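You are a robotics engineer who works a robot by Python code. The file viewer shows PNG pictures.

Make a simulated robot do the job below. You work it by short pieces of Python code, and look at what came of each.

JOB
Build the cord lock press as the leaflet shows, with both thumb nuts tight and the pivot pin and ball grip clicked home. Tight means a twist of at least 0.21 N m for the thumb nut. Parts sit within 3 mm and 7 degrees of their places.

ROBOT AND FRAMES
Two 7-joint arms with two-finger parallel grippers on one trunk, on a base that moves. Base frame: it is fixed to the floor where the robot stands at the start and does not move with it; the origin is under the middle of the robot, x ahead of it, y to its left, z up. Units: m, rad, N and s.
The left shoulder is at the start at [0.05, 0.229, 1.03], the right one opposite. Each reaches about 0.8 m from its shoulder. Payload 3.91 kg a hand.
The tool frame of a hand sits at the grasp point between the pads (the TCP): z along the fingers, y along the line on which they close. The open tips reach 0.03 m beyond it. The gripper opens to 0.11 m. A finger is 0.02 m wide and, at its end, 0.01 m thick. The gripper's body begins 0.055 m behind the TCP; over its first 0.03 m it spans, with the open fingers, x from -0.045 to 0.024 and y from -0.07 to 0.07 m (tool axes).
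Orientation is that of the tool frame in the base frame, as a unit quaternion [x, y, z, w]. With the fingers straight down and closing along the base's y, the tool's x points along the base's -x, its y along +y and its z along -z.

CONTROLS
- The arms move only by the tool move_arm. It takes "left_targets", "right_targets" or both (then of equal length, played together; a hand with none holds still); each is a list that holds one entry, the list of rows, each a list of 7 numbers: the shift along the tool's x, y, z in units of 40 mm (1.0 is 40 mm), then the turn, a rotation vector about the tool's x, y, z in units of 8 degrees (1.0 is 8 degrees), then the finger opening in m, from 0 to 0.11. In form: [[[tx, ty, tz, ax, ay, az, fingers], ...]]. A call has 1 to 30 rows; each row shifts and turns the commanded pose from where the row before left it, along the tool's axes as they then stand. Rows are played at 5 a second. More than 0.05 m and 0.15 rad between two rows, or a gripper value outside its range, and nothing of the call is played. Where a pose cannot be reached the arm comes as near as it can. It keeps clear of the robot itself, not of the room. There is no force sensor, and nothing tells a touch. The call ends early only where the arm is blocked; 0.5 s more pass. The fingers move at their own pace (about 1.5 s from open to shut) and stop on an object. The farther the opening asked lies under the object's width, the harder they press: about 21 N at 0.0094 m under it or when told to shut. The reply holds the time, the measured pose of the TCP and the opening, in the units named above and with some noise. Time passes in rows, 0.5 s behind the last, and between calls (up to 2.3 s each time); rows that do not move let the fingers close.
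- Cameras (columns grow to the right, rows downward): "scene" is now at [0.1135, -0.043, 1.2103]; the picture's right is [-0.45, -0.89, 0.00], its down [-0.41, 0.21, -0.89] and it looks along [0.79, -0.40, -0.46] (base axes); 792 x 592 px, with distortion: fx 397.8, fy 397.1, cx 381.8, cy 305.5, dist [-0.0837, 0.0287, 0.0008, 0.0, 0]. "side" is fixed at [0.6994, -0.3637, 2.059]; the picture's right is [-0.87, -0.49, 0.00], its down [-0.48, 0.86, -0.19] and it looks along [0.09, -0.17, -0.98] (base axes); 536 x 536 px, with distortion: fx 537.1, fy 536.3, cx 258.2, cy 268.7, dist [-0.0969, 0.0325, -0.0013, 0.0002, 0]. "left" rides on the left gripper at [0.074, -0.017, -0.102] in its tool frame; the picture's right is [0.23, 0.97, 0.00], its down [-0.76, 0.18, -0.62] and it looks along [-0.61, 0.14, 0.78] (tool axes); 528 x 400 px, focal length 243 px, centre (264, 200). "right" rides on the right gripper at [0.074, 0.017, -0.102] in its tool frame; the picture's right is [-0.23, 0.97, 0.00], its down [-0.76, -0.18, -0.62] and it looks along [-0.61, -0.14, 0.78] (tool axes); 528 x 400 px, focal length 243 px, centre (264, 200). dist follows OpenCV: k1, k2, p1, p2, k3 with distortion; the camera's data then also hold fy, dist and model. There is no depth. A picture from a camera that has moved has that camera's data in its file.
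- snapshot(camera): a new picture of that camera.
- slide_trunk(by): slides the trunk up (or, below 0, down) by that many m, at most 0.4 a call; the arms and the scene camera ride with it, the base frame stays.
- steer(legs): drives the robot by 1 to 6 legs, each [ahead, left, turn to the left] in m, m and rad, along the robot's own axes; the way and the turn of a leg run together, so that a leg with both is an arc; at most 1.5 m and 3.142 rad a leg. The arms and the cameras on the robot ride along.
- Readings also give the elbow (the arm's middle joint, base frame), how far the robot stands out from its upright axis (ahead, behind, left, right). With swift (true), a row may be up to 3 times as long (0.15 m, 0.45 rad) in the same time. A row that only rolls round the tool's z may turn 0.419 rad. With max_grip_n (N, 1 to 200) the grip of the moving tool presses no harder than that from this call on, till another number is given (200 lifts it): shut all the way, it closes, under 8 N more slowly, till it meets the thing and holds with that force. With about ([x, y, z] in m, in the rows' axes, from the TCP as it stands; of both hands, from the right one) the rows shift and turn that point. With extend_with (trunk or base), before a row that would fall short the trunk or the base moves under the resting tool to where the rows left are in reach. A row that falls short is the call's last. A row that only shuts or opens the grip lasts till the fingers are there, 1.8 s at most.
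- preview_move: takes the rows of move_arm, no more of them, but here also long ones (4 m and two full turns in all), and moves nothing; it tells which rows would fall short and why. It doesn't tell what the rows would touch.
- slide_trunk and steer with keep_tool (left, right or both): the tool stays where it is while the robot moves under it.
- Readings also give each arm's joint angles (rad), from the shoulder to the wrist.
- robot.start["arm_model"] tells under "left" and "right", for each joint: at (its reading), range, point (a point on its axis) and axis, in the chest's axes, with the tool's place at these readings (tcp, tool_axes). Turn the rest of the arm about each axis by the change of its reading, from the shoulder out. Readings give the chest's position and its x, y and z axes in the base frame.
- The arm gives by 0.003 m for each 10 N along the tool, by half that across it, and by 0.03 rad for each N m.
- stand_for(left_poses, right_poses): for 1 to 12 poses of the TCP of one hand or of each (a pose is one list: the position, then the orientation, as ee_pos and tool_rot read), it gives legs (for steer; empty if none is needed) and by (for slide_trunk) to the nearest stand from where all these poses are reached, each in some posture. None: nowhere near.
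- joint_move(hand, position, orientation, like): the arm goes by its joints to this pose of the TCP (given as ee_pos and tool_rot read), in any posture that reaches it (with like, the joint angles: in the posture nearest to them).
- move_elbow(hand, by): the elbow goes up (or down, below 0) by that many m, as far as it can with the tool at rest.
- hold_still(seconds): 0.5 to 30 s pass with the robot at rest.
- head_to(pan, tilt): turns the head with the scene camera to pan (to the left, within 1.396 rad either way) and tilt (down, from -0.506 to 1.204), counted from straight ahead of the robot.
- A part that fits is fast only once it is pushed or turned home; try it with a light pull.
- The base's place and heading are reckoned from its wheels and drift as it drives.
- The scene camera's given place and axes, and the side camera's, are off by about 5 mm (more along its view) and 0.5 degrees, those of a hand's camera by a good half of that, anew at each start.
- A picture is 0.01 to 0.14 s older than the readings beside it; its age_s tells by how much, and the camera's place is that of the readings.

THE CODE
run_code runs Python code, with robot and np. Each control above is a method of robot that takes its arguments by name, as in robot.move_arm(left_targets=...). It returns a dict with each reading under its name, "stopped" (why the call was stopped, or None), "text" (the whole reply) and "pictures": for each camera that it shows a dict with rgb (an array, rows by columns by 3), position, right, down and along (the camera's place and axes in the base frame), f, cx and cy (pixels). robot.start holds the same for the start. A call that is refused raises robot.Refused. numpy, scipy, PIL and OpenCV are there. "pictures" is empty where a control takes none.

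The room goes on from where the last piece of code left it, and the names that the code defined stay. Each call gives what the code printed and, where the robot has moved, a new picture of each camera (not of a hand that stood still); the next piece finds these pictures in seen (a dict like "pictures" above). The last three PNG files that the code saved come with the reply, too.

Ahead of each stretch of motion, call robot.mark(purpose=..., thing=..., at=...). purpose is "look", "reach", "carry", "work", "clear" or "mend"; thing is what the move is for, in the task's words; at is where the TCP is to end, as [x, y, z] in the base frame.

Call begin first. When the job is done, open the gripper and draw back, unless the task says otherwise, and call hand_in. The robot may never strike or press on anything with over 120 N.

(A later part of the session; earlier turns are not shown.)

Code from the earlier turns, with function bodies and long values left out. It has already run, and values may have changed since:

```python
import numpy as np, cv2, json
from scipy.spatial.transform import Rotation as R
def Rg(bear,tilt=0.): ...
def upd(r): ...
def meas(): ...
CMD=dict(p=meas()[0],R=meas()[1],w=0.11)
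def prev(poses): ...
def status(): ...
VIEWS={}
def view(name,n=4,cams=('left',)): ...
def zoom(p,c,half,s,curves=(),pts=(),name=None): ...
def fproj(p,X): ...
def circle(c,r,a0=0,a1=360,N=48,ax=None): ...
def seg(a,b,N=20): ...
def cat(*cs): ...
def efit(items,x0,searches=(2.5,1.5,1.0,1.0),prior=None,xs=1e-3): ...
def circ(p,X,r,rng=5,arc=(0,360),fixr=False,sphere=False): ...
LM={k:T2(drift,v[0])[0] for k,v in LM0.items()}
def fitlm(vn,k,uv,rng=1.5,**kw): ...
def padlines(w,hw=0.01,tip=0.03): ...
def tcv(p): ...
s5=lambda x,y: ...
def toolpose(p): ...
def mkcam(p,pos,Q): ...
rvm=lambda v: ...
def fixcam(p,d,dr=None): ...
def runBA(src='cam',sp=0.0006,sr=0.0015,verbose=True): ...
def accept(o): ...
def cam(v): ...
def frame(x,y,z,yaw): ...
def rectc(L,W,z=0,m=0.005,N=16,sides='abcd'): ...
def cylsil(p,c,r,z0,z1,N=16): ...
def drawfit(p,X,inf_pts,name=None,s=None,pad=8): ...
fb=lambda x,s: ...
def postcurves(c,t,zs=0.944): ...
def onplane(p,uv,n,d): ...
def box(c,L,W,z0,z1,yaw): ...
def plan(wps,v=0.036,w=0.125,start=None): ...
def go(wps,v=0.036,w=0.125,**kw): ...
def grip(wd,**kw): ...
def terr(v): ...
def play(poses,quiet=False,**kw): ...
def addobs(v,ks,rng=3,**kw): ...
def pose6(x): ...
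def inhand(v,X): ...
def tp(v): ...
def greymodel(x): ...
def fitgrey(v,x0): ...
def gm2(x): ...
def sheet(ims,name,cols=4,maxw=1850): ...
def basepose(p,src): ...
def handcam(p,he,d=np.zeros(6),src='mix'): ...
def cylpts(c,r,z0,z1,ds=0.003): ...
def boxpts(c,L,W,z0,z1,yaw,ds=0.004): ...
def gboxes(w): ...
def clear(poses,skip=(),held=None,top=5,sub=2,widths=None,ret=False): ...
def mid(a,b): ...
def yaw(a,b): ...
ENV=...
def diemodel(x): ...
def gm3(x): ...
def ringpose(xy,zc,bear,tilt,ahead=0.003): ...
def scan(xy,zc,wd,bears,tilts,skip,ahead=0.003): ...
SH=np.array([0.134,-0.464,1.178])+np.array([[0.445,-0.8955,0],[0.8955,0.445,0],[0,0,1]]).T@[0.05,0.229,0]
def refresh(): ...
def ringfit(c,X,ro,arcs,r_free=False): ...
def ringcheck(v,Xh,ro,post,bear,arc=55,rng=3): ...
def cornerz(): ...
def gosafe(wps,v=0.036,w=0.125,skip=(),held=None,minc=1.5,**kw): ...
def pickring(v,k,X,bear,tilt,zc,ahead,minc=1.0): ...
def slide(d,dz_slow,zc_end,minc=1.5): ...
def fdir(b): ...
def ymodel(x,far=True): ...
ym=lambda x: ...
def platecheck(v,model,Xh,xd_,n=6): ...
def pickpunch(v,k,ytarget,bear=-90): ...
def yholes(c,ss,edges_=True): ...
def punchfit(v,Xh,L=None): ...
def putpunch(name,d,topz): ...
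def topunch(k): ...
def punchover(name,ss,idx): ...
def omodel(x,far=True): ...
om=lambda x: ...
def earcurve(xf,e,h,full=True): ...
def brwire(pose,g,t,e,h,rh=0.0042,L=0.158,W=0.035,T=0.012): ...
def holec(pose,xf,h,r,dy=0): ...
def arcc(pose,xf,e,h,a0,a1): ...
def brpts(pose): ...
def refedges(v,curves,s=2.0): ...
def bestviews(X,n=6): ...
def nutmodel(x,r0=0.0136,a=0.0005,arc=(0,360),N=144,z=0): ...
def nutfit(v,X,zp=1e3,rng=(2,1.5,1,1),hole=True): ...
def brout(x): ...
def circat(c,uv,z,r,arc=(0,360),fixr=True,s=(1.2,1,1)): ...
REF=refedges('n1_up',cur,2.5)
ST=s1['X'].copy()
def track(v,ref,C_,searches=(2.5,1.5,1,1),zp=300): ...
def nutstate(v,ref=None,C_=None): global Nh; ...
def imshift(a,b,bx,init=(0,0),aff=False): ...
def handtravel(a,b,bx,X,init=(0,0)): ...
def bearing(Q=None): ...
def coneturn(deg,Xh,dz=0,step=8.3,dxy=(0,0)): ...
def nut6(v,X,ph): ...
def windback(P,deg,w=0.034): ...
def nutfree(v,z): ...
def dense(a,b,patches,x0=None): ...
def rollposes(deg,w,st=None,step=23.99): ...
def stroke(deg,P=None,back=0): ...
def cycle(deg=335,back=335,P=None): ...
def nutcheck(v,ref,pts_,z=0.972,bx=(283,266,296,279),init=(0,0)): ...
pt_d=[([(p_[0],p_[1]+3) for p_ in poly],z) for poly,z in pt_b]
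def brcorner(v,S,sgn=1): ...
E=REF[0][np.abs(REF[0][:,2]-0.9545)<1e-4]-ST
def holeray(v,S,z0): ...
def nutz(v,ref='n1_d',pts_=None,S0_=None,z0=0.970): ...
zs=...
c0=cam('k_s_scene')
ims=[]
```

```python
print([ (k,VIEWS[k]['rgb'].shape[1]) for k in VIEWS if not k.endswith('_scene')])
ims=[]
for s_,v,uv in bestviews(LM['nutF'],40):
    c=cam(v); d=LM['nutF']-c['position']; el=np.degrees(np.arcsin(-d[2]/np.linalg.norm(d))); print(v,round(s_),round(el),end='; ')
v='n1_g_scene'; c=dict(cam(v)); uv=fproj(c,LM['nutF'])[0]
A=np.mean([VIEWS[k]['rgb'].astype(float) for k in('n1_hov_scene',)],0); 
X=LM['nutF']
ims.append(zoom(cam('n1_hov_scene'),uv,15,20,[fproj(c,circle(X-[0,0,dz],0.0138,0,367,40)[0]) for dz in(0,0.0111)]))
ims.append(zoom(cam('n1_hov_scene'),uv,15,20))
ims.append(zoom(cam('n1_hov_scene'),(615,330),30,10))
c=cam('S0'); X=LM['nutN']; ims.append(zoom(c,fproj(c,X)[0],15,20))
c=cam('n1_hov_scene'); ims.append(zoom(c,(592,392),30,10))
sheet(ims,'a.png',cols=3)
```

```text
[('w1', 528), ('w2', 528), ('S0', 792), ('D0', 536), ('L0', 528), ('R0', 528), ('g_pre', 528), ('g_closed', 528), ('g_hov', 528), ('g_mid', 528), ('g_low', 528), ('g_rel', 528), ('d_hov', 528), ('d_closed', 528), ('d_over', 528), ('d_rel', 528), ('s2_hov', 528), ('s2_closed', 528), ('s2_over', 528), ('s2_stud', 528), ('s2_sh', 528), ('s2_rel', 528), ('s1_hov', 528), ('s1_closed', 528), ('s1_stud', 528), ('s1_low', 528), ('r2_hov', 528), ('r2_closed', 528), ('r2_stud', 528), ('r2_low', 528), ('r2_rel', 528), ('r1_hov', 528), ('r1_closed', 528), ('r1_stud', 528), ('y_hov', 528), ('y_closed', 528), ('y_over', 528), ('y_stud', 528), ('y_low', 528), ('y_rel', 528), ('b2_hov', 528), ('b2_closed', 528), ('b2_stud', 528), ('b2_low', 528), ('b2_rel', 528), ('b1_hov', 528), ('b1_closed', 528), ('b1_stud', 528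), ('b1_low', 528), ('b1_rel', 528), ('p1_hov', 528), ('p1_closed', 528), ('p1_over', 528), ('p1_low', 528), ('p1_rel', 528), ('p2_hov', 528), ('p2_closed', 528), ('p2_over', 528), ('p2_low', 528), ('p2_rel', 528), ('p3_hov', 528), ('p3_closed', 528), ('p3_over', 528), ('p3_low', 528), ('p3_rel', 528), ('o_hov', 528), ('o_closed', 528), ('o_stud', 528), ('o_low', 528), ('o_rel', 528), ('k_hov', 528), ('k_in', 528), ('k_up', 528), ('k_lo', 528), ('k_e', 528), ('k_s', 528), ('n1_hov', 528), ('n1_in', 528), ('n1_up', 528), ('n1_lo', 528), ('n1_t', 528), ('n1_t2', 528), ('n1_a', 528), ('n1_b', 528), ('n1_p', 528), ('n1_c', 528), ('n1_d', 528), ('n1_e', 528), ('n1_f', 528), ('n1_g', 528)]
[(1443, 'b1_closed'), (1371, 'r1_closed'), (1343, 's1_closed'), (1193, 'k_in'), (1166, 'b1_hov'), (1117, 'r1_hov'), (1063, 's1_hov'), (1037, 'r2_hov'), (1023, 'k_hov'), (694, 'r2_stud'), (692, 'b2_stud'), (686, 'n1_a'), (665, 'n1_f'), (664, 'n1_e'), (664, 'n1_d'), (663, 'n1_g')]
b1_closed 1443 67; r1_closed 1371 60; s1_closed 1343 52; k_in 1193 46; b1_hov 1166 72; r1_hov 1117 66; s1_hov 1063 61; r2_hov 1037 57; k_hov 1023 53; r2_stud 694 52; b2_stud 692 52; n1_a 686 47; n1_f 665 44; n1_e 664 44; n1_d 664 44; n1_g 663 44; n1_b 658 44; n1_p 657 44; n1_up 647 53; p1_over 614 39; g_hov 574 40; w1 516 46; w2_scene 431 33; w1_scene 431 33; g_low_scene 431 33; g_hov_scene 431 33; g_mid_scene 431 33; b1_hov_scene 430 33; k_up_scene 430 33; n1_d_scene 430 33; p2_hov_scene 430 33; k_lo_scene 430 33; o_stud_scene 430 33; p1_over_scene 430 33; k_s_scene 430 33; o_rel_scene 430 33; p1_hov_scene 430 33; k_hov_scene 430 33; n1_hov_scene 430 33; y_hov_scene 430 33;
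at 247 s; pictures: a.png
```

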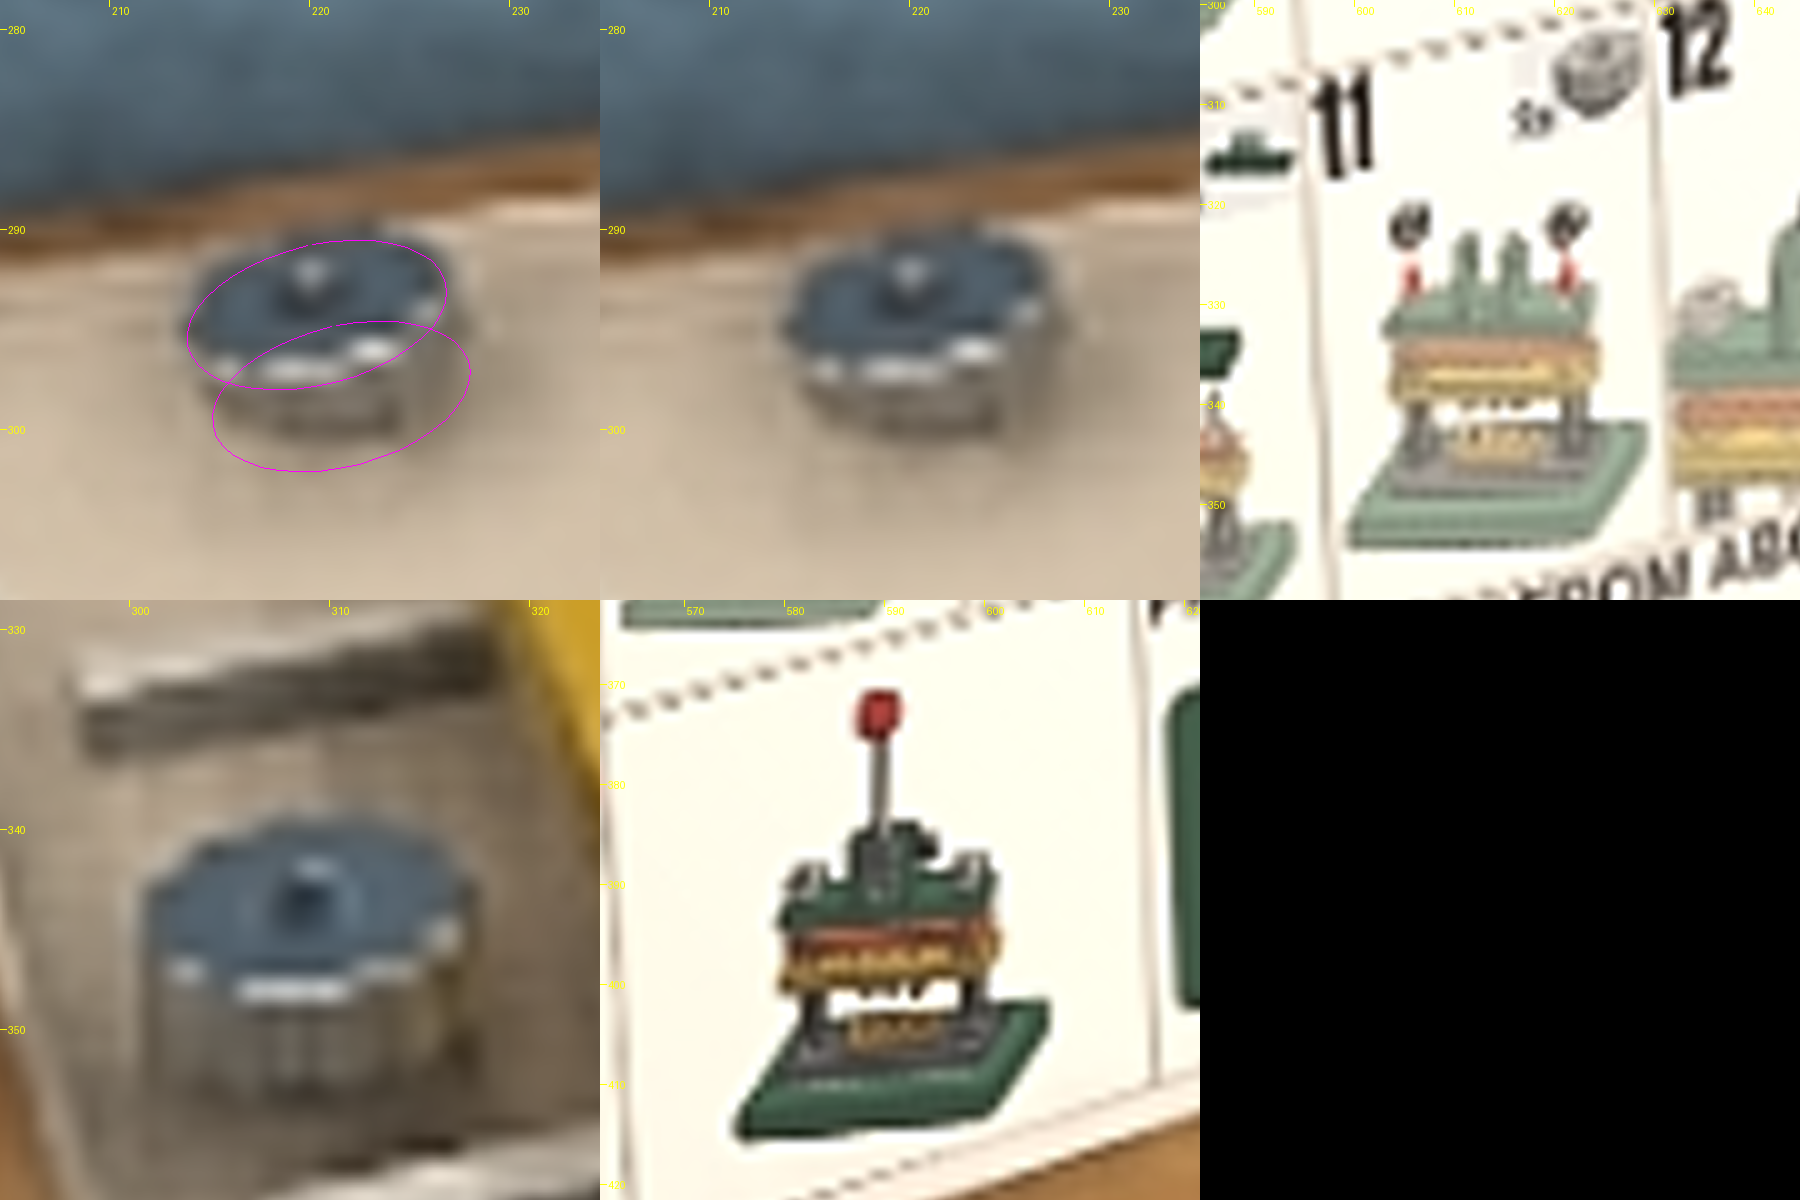

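```python
c=cam('k_up'); t,Qt=tp('k_up'); X=t+Qt@np.array([-0.0018,0.0001,0.0433])
top_=circ(c,X,0.00675,rng=2); print('top',top_['X'],top_['r'])
for rr in(top_['r'],top_['r']-0.0004):
    x,inf=efit([(c,lambda y:circle(top_['X']-[0,0,y[0]],rr,125,235,24))],[0.013],(3,1.5,1)); print('thickness',x,rr,inf['med'])
ims=[zoom(c,top_['uv'],18,16,[top_['curve'],fproj(c,circle(top_['X']-[0,0,x[0]],rr,0,367,49)[0])])]
# nutF, close views, with rim models
for v in('k_in','s1_closed','r1_closed','b1_closed','n1_a'):
    c=dict(cam(v)); c['gam']=0.8; uv=fproj(c,LM['nutF'])[0]; s_=c['f']/np.linalg.norm(LM['nutF']-c['position']); hw_=int(0.028*s_)
    ims.append(zoom(c,uv,hw_,288/hw_))
sheet(ims,'a.png',cols=3)
for k in('g1','o1','y1','b1','spc1','spc2','bush1','bush2','d1','ball','nutF','nutN'): print(k,np.round(LM[k],4))
```

```text
top [ 0.8148 -0.6059  1.0272] 0.0067831651204580965
thickness [0.0135] 0.0067831651204580965 0.0924642717475371
thickness [0.0127] 0.006383165120458096 0.09589704475590777
g1 [ 0.9059 -0.286   0.8396]
o1 [ 0.9323 -0.1956  0.838 ]
y1 [ 0.724  -0.2183  0.844 ]
b1 [ 0.9747 -0.449   0.8359]
spc1 [ 0.9557 -0.3018  0.8307]
spc2 [ 0.7209 -0.3906  0.8307]
bush1 [ 0.9375 -0.3603  0.8405]
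bush2 [ 0.7175 -0.2898  0.8404]
d1 [ 0.6338 -0.4188  0.845 ]
ball [ 0.7975 -0.4123  0.8351]
nutF [ 0.986  -0.3904  0.8367]
nutN [ 0.6542 -0.1664  0.8367]
at 247 s; pictures: a.png
```

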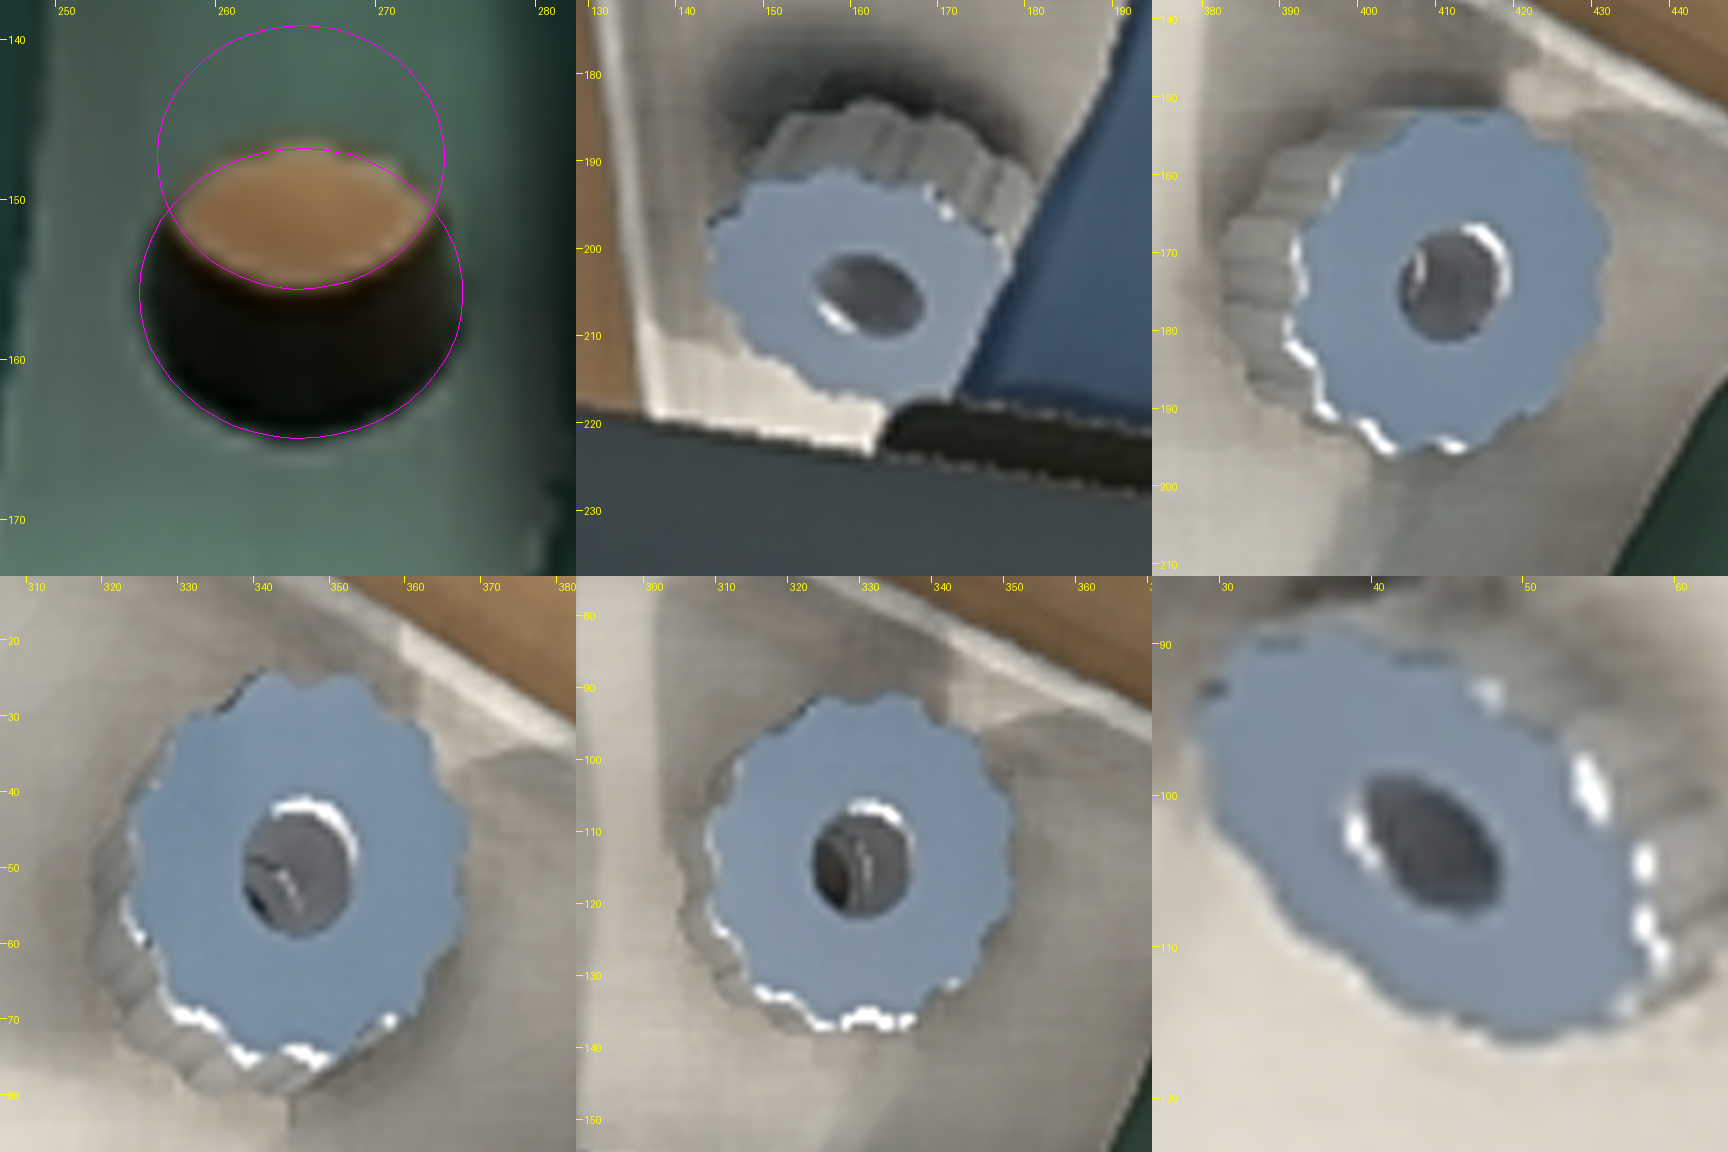

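```python
for v in('n1_b','n1_p','n1_d','n1_e','n1_f','n1_g'):
    x,m=dense('n1_d',v,pt_d); t,Qt=tp(v); Qtrue=rvm(x[3:]).T@Qt; Qc=VIEWS[v]['cmd']['R']
    print(v,'true rot err mrad',np.round(R.from_matrix(Qtrue@Qc.T).as_rotvec()*1e3,1),'true pos err',np.round((t-x[:3]-VIEWS[v]['cmd']['p'])*1e3,2),'q7',VIEWS[v]['read']['left_joint angles'][6],'age',VIEWS[v].get('age_s'))
c=cam('b1_closed'); h=circ(c,LM['nutF'],0.0043,rng=3); print(h['X'],h['r'])
ims=[zoom(c,h['uv'],12,36,[h['curve']]+[(fproj(c,circle(h['X']-[0,0,H_],0.0042,0,367,49)[0]),col) for H_,col in((0.011,(255,0,0)),(0.0145,(0,255,0)),(0.017,(0,255,255)))])]
c=cam('n1_hov'); h=circ(c,LM['nutN'],0.0043,rng=3); print(h['X'],h['r'])
ims+=[zoom(c,h['uv'],12,36,[h['curve']]+[(fproj(c,circle(h['X']-[0,0,H_],0.0042,0,367,49)[0]),col) for H_,col in((0.011,(255,0,0)),(0.0145,(0,255,0)),(0.017,(0,255,255)))])]
sheet(ims,'a.png')
```

```text
n1_b true rot err mrad [ -8.7  -6.2 -11.9] true pos err [ 1.42 -1.84  1.66] q7 -2.864 age 0.122
n1_p true rot err mrad [ -7.8  -5.  -17.2] true pos err [ 1.44 -1.85 -2.2 ] q7 -2.864 age 0.105
n1_d true rot err mrad [-0.4  1.2 -2.4] true pos err [ 0.51 -0.58 -1.56] q7 -2.869 age 0.121
n1_e true rot err mrad [ -0.9  -0.6 -18. ] true pos err [ 0.66 -0.83 -1.53] q7 -2.868 age 0.103
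n1_f true rot err mrad [-5.2 -1.4 -1. ] true pos err [ 0.77 -0.76 -0.99] q7 -2.873 age 0.119
n1_g true rot err mrad [ -0.9   2.3 -15.8] true pos err [ 0.3  -0.43  0.57] q7 -2.866 age 0.101
[ 0.9861 -0.3901  0.8367] 0.0044350998955509265
[ 0.6542 -0.1664  0.8367] 0.0043345622018661515
at 247 s; pictures: a.png
```

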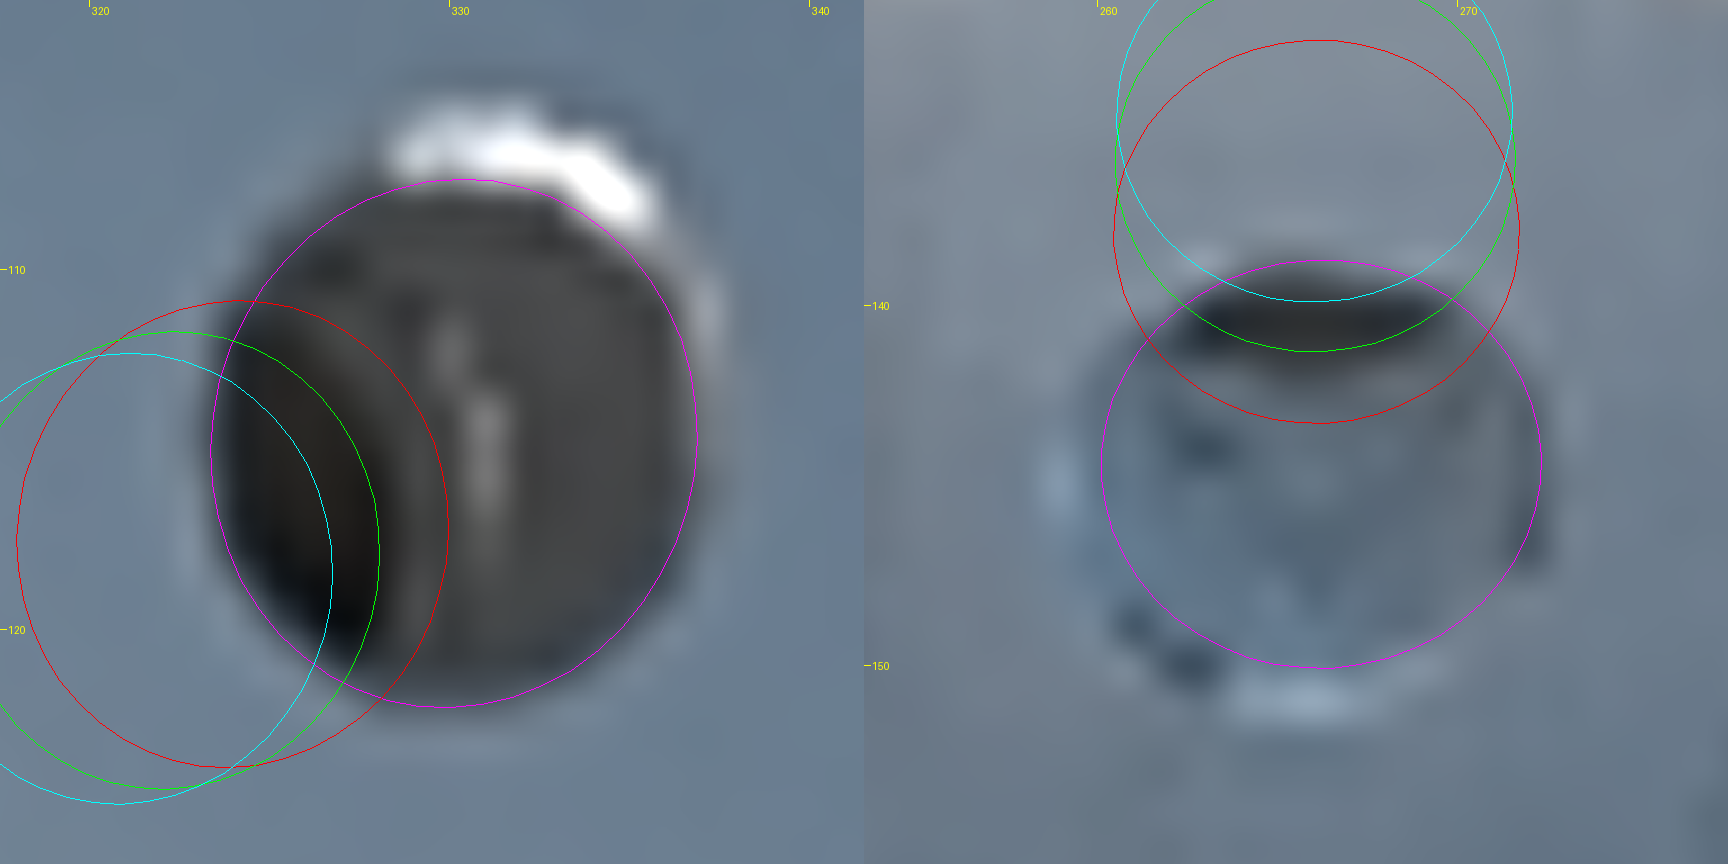

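```python
ps=windback(None,48); st=dict(p=ps[-1][0],R=ps[-1][1]); play(ps+[(st['p'],st['R'],0.0)])
view('n1_h0',6,cams=('left','scene'))
def phase(v,z):
    t,Qt=tp(v); c=cam(v); h=circ(c,np.r_[t[:2],z],0.0045,rng=4,fixr=True); xn,inf=nutfit(v,h['X'],zp=3e4)
    print(v,'phase world',round(np.degrees(xn[3])%30,1),'hand',round(np.degrees(xn[3]-np.arctan2(Qt[1,0],Qt[0,0]))%30,1),'inhand',np.round(inhand(v,xn[:3])*1e3,1),'bearing',round(bearing(Qt),1),round(inf['med'],2))
    return zoom(c,(264,165),(45,45),6,[inf['curve']])
ims=[phase('n1_g',0.9707),phase('n1_h0',0.9707)]
play(rollposes(45,0.0,step=8))
view('n1_h',6,cams=('left','scene')); ims.append(phase('n1_h',0.9707))
z_,im=nutz('n1_h')
sheet(ims,'a.png')
```

```text
t 249.4 tcp [ 0.8147 -0.5455  0.9883] err mm [-0.3 -2.3 -0.9] rot mrad [-0.1  4.   0.2] w 0.0272 q [-0.227, 1.733, 0.035, 1.492, -1.391, 1.393, -2.035] elb [0.6484, -0.2985, 1.2289] chest [0.1337, -0.4639, 1.1814]  
n1_g phase world 17.2 hand 1.2 inhand [ 0.4 -0.2 18.3] bearing 136.0 0.32
n1_h0 phase world 16.4 hand 12.4 inhand [ 0.5 -0.2 17.2] bearing -176.1 0.3
t 251.0 tcp [ 0.8149 -0.5457  0.9884] err mm [-0.1 -2.5 -0.8] rot mrad [ 0.  0. -2.] w 0.0285 q [-0.236, 1.716, 0.066, 1.494, -1.415, 1.412, -2.815] elb [0.6494, -0.2948, 1.2207] chest [0.1338, -0.4638, 1.1814]  
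n1_h phase world 17.0 hand 28.1 inhand [ 0.8  0.  17.6] bearing 138.9 0.35
n1_h reg [-0.3 -0.9  0.   3.7 -1.9 -2.8] 2.5 top z 0.9705 miss [0.09 0.18] phase world 17.5 hand 28.5 inhand [ 0.6 -0.  17.9]
at 251 s; pictures: scene, left, side, a.png
```

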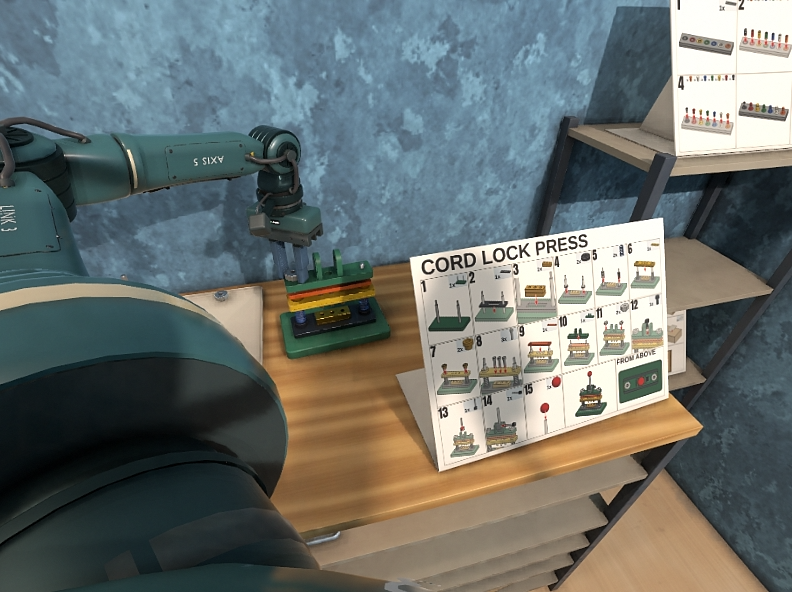

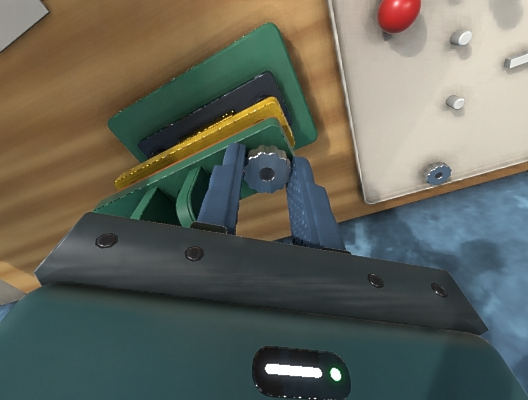

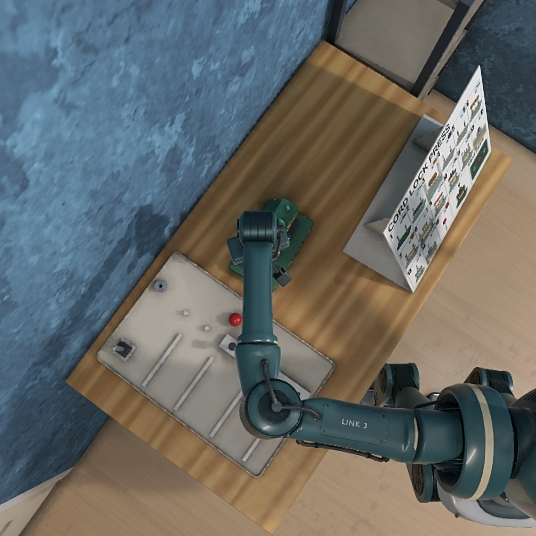

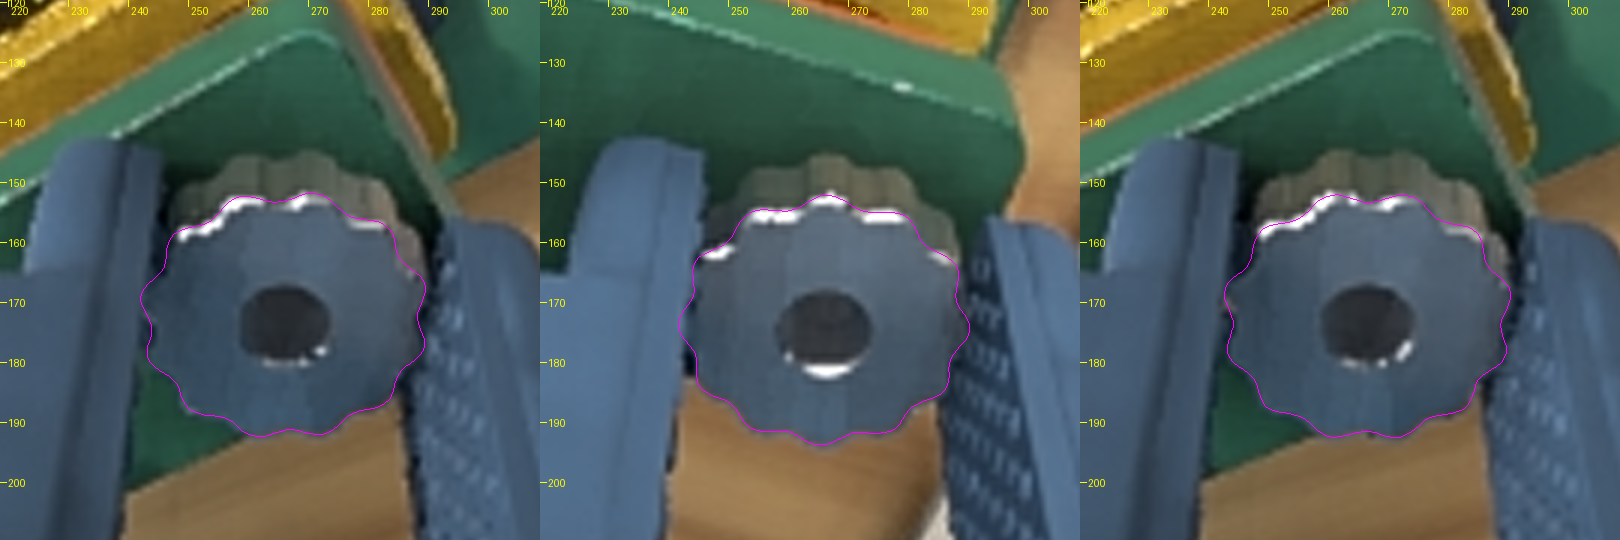

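```python
upd(robot.hold_still(seconds=0.5)); status(); view('n1_j',8)
robot.mark(purpose='clear',thing='thumb nut',at=(CMD['p']+[0,0,0.05]).tolist())
grip(0.040); view('n1_k',8,cams=('left','scene'))
for v in('n1_h','n1_j','n1_k'):
    x,m=dense('n1_h',v,pt_d); t,Qt=tp(v); Qtrue=rvm(x[3:]).T@Qt; Qc=VIEWS[v]['cmd']['R']
    print(v,'true rot err mrad',np.round(R.from_matrix(Qtrue@Qc.T).as_rotvec()*1e3,1),'true pos err',np.round((t-x[:3]-VIEWS[v]['cmd']['p'])*1e3,2),'q7',VIEWS[v]['read']['left_joint angles'][6],round(m,2))
z_,im=nutz('n1_k')
c=dict(cam('n1_k_scene')); c['gam']=0.7
sheet(im+[zoom(c,(293,275),15,30)],'a.png')
```

```text
t 251.5 tcp [ 0.8149 -0.5457  0.9884] err mm [-0.1 -2.5 -0.8] rot mrad [ 0.   0.  -1.3] w 0.0278 q [-0.234, 1.716, 0.065, 1.494, -1.415, 1.412, -2.817] elb [0.6494, -0.2948, 1.2207] chest [0.1339, -0.4638, 1.1814]  
t 252.3 tcp [ 0.8145 -0.5457  0.9886] err mm [-0.5 -2.5 -0.6] rot mrad [ 0.7  1.9 -1.3] w 0.0401 q [-0.234, 1.716, 0.065, 1.494, -1.415, 1.414, -2.817] elb [0.6494, -0.2948, 1.2207] chest [0.1336, -0.4637, 1.1814]  
n1_h true rot err mrad [-0.1  0.1 -2.1] true pos err [ 0.68 -1.57 -0.87] q7 -2.815 0.0
n1_j true rot err mrad [  0.9  -1.3 -22.3] true pos err [ 0.51 -1.55 -1.09] q7 -2.817 1.41
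n1_k true rot err mrad [ -0.3  -1.  -22.9] true pos err [ 0.09 -1.3  -0.17] q7 -2.817 1.57
n1_k reg [-0.1 -1.  -0.2  3.1  0.4 17.6] 2.4 top z 0.9704 miss [0.05 0.09] phase world 16.9 hand 29.0 inhand [ 0.1  0.1 18.2]
at 252 s; pictures: scene, left, side, a.png
```

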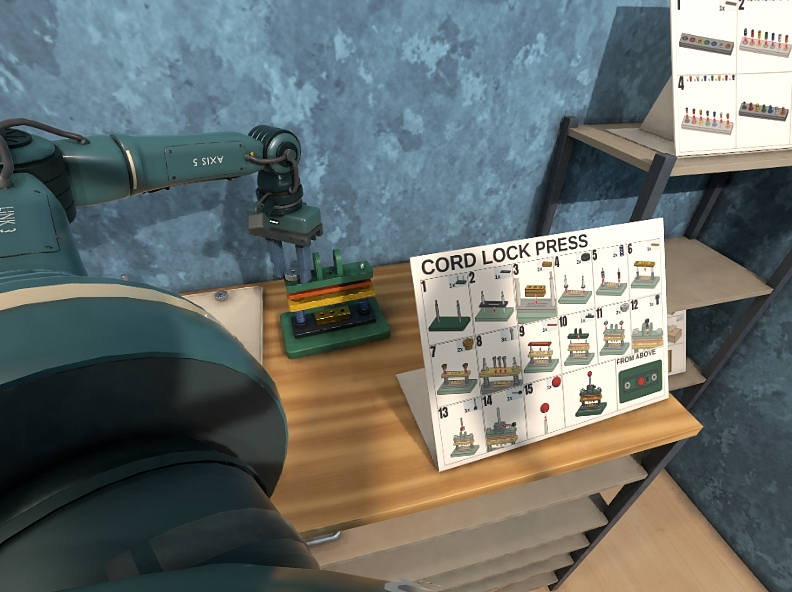

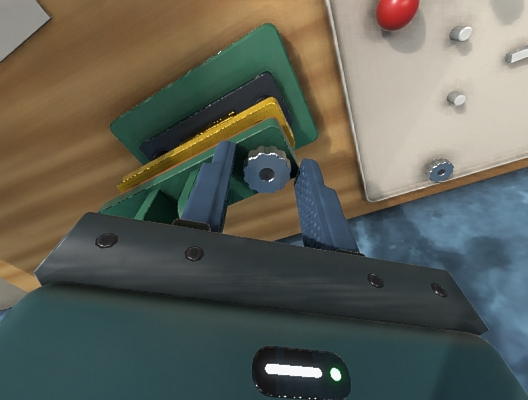

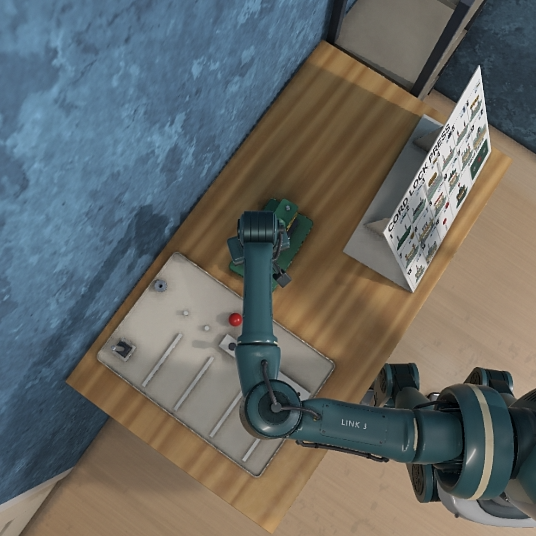

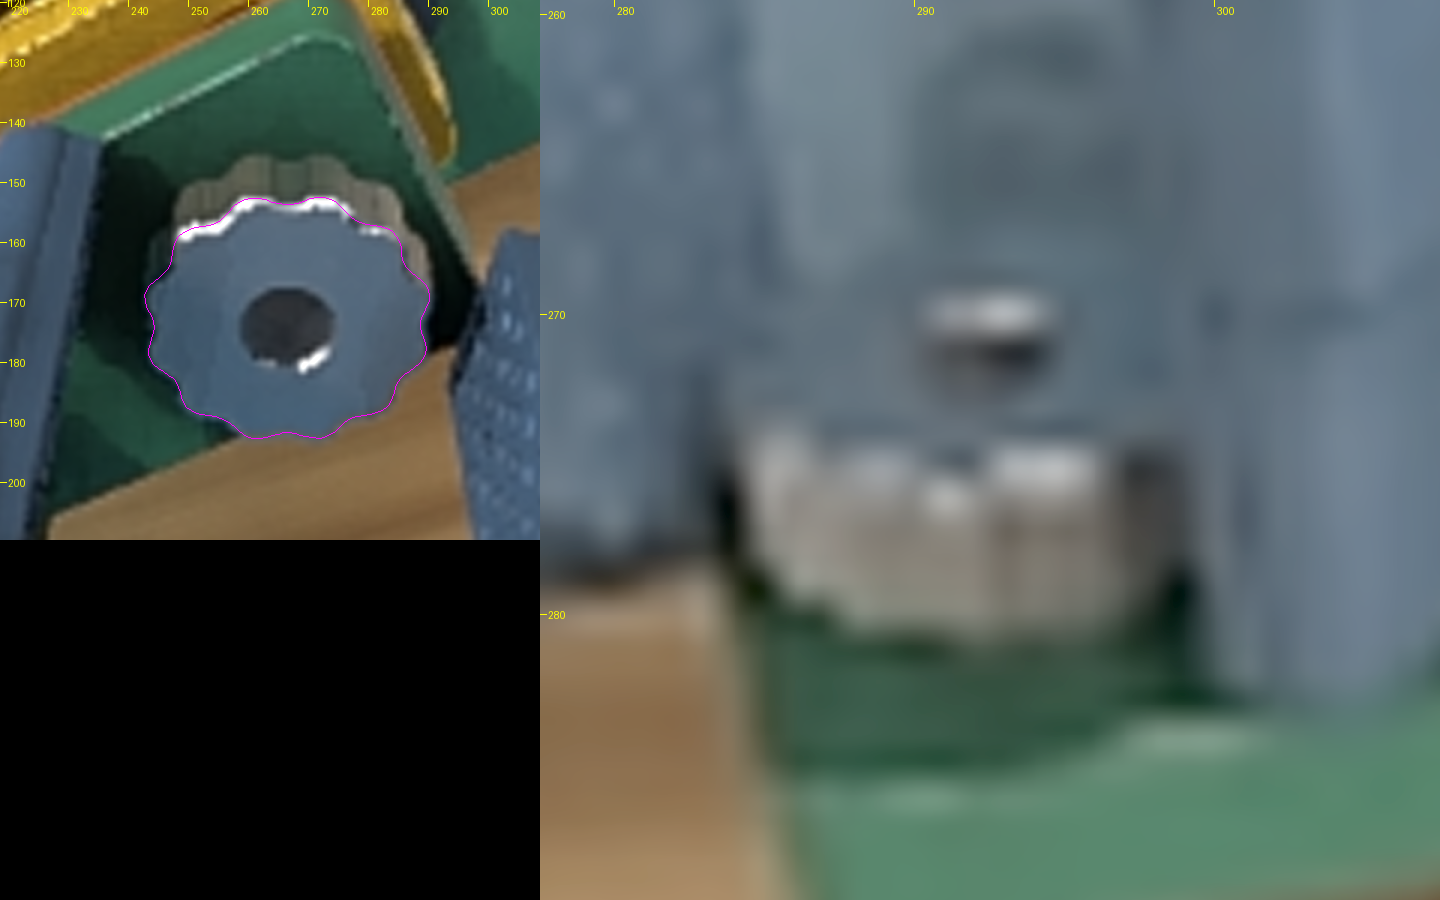

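```python
ENV['nut1']=cylpts(np.r_[LM['t1'][:2],0.9705],0.0143,0.9545,0.9705)
F=LM['nutF']
def nutpose(X,b,ti,low):
    """hand pose with the nut's axis through the pad's middle at the nut's mid height; low: lowest fingertip corner"""
    Q=Rg(b,ti); zc=min((Q@np.array([s*0.01,0,0.03]))[2] for s in(1,-1)); pz=low-zc
    zm=X[2]-0.0055; k=(zm-pz)/Q[2,2]; return np.r_[X[:2]-k*Q[:2,2],pz],Q
for b_ in(140,150,160,170,-170,-160):
    out=[]
    for ti in(-12,-15,-18,-22):
        p,Q=nutpose(F,b_,ti,0.8245); cl=[c_ for c_ in clear([(p,Q,0.040)],('nutF',),sub=0,ret=True) if c_[0]!='floor']
        out.append(f"{ti}: {cl[0][0]}/{cl[0][1]} {cl[0][2]} {cl[1][0]}/{cl[1][1]} {cl[1][2]} d{np.linalg.norm(p-Q[:,2]*0.19-SH):.3f}")
    print(b_,' | '.join(out))
p0=CMD['p'].copy()
for b_,ti in((150,-16),(150,-20),(158,-16),(-170,-15),(-165,-15),(-165,-18)):
    p,Q=nutpose(F,b_,ti,0.8245); bu=b_ if b_>0 else b_
    bs=np.linspace(-221,bu,5)
    wps=[(p0+[0,0,0.045],None,0.04),(p0+[0.03,0.05,0.06],Rg(bs[1],ti*.25)),(p0+[0.08,0.11,0.03],Rg(bs[2],ti*.5)),(p+[-0.03,-0.01,0.11],Rg(bs[3],ti*.8)),(p-Q[:,2]*0.045,Q),(p,Q)]
    ps=plan(wps); print(b_,ti,len(ps),prev(ps)['text'][:230])
```

```text
140 -12: rim/tip+ -2.6 wall/rail 9.4 d0.608 | -15: rim/tip+ -2.1 wall/rail 12.4 d0.600 | -18: rim/tip+ -1.3 wall/rail 14.8 d0.594 | -22: rim/tip+ -0.7 wall/rail 19.1 d0.585
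150 -12: rim/tip+ -0.3 wall/box 11.6 d0.603 | -15: rim/tip+ -0.4 wall/box 15.8 d0.594 | -18: rim/tip+ -0.4 wall/box 20.3 d0.586 | -22: rim/tip+ 0.7 wall/box 26.0 d0.576
160 -12: rim/tip+ 4.0 wall/box 16.4 d0.599 | -15: rim/tip+ 3.8 wall/box 20.0 d0.590 | -18: rim/tip+ 3.6 wall/box 24.2 d0.581 | -22: rim/tip+ 4.0 wall/box 30.3 d0.569
170 -12: rim/tip+ 8.6 wall/box 20.2 d0.597 | -15: rim/tip+ 8.4 wall/box 24.6 d0.587 | -18: rim/tip+ 8.4 wall/box 29.2 d0.577 | -22: rim/tip+ 8.7 wall/box 35.8 d0.565
-170 -12: rim/tip- 3.9 wall/box 16.0 d0.596 | -15: rim/tip- 3.7 wall/box 20.2 d0.586 | -18: rim/tip- 3.5 wall/box 24.7 d0.576 | -22: rim/tip- 3.9 wall/box 31.2 d0.564
-160 -12: rim/tip- 0.2 wall/box 13.8 d0.598 | -15: rim/tip- 0.2 wall/box 17.1 d0.589 | -18: rim/tip- 0.2 wall/box 20.5 d0.579 | -22: rim/tip- 0.7 wall/box 26.1 d0.568
150 -16 56 left hand would fall short: row 21, 22, 23, 30 (row 21: joint 1 at its end (1 is at the shoulder); short by 0.014 m and 0.244 rad; another posture of the arm reaches the last pose; with extend_with the robot looks for a place from
150 -20 56 left hand would fall short: row 20, 21, 22, 23, 30 (row 20: joint 1 at its end (1 is at the shoulder); short by 0.012 m and 0.192 rad; another posture of the arm reaches the last pose; with extend_with the robot looks for a place 
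158 -16 57 left hand would fall short: row 21, 22, 30 (row 21: joint 1 at its end (1 is at the shoulder); short by 0.008 m and 0.122 rad; another posture of the arm reaches the last pose; with extend_with the robot looks for a place from whi
-170 -15 13 every row is in reach
-165 -15 13 every row is in reach
-165 -18 13 every row is in reach
at 252 s; pictures: scene, side
```

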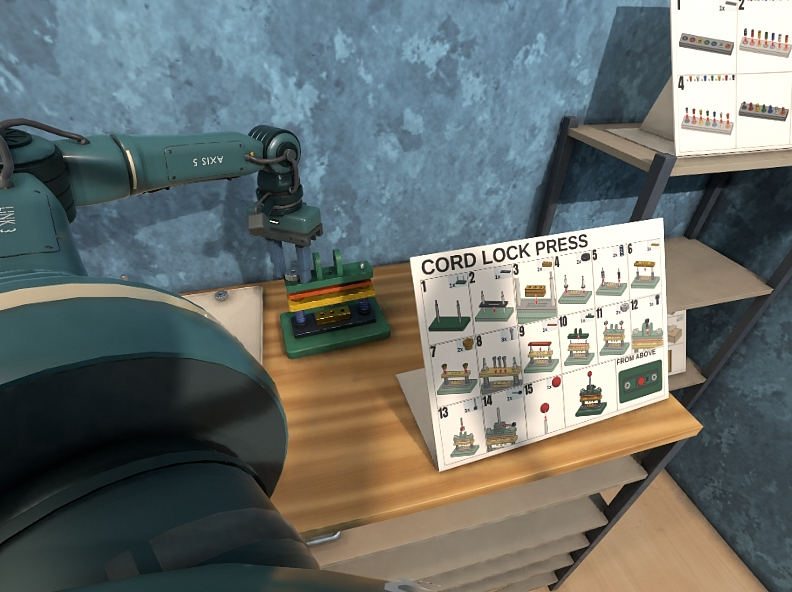

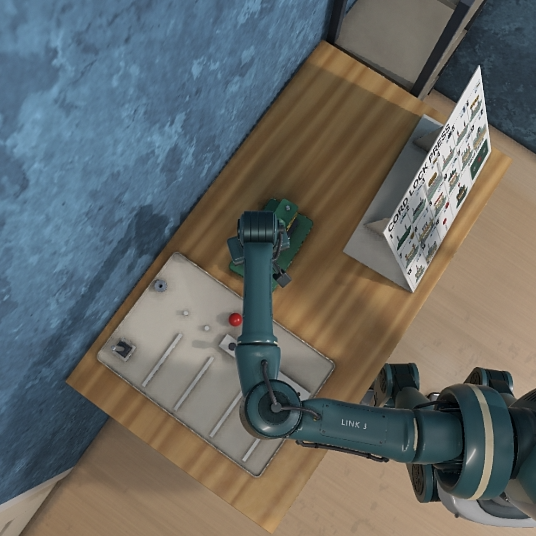

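```python
b_,ti=-171,-15
p,Q=nutpose(F,b_,ti,0.8245); bs=np.linspace(-221,b_,5)
robot.mark(purpose='reach',thing='thumb nut',at=p.tolist())
wps=[(p0+[0,0,0.04],None,0.04,0.025),(p0+[0.03,0.05,0.05],Rg(bs[1],ti*.25),0.04),(p0+[0.085,0.11,0.015],Rg(bs[2],ti*.6),0.04),(p+[-0.028,-0.01,0.085],Rg(bs[3]+6,ti),0.04),(p-Q[:,2]*0.035,Q,0.04)]
gosafe(wps)
upd(robot.hold_still(seconds=0.5))
view('n2_hov',6,cams=('left','scene'))
c=cam('n2_hov'); t,Qt=tp('n2_hov'); print('tp',t,t-CMD['p'])
h=circ(c,F,0.0044,rng=5,fixr=True); xn,inf=nutfit('n2_hov',h['X'],zp=3e4); print(h['X'],xn,np.degrees(xn[3])%30)
E=ENV['rim']; E=E[np.linalg.norm(E-F,axis=1)<0.06]; E=E[E[:,2]>0.826]
zoom(c,inf['uv'],(90,70),9,[inf['curve']],pts=fproj(c,E),name='a.png')
```

```text
clear [('nut1', 'tip-', 5.5, '1/24'), ('bracket', 'fing-', 5.8, '1/24'), ('post1', 'tip+', 16.1, '1/24'), ('nutF', 'tip+', 23.6, '24/24')]
t 255.2 tcp [ 0.9706 -0.3943  0.8886] err mm [ 0.1 -1.4 -1.3] rot mrad [ 0.5  0.4 -7.6] w 0.0401 q [0.356, 1.456, -0.602, 0.845, -1.648, 1.101, -2.51] elb [0.6503, -0.3024, 1.1464] chest [0.1331, -0.4644, 1.1832]  
tp [ 0.9711 -0.394   0.8892] [ 0.0006 -0.0011 -0.0007]
[ 0.988  -0.3897  0.8367] [ 0.9885 -0.3894  0.8367  0.0885  0.0135  0.0006] 5.069029532211827
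at 256 s; pictures: scene, left, side, a.png
```

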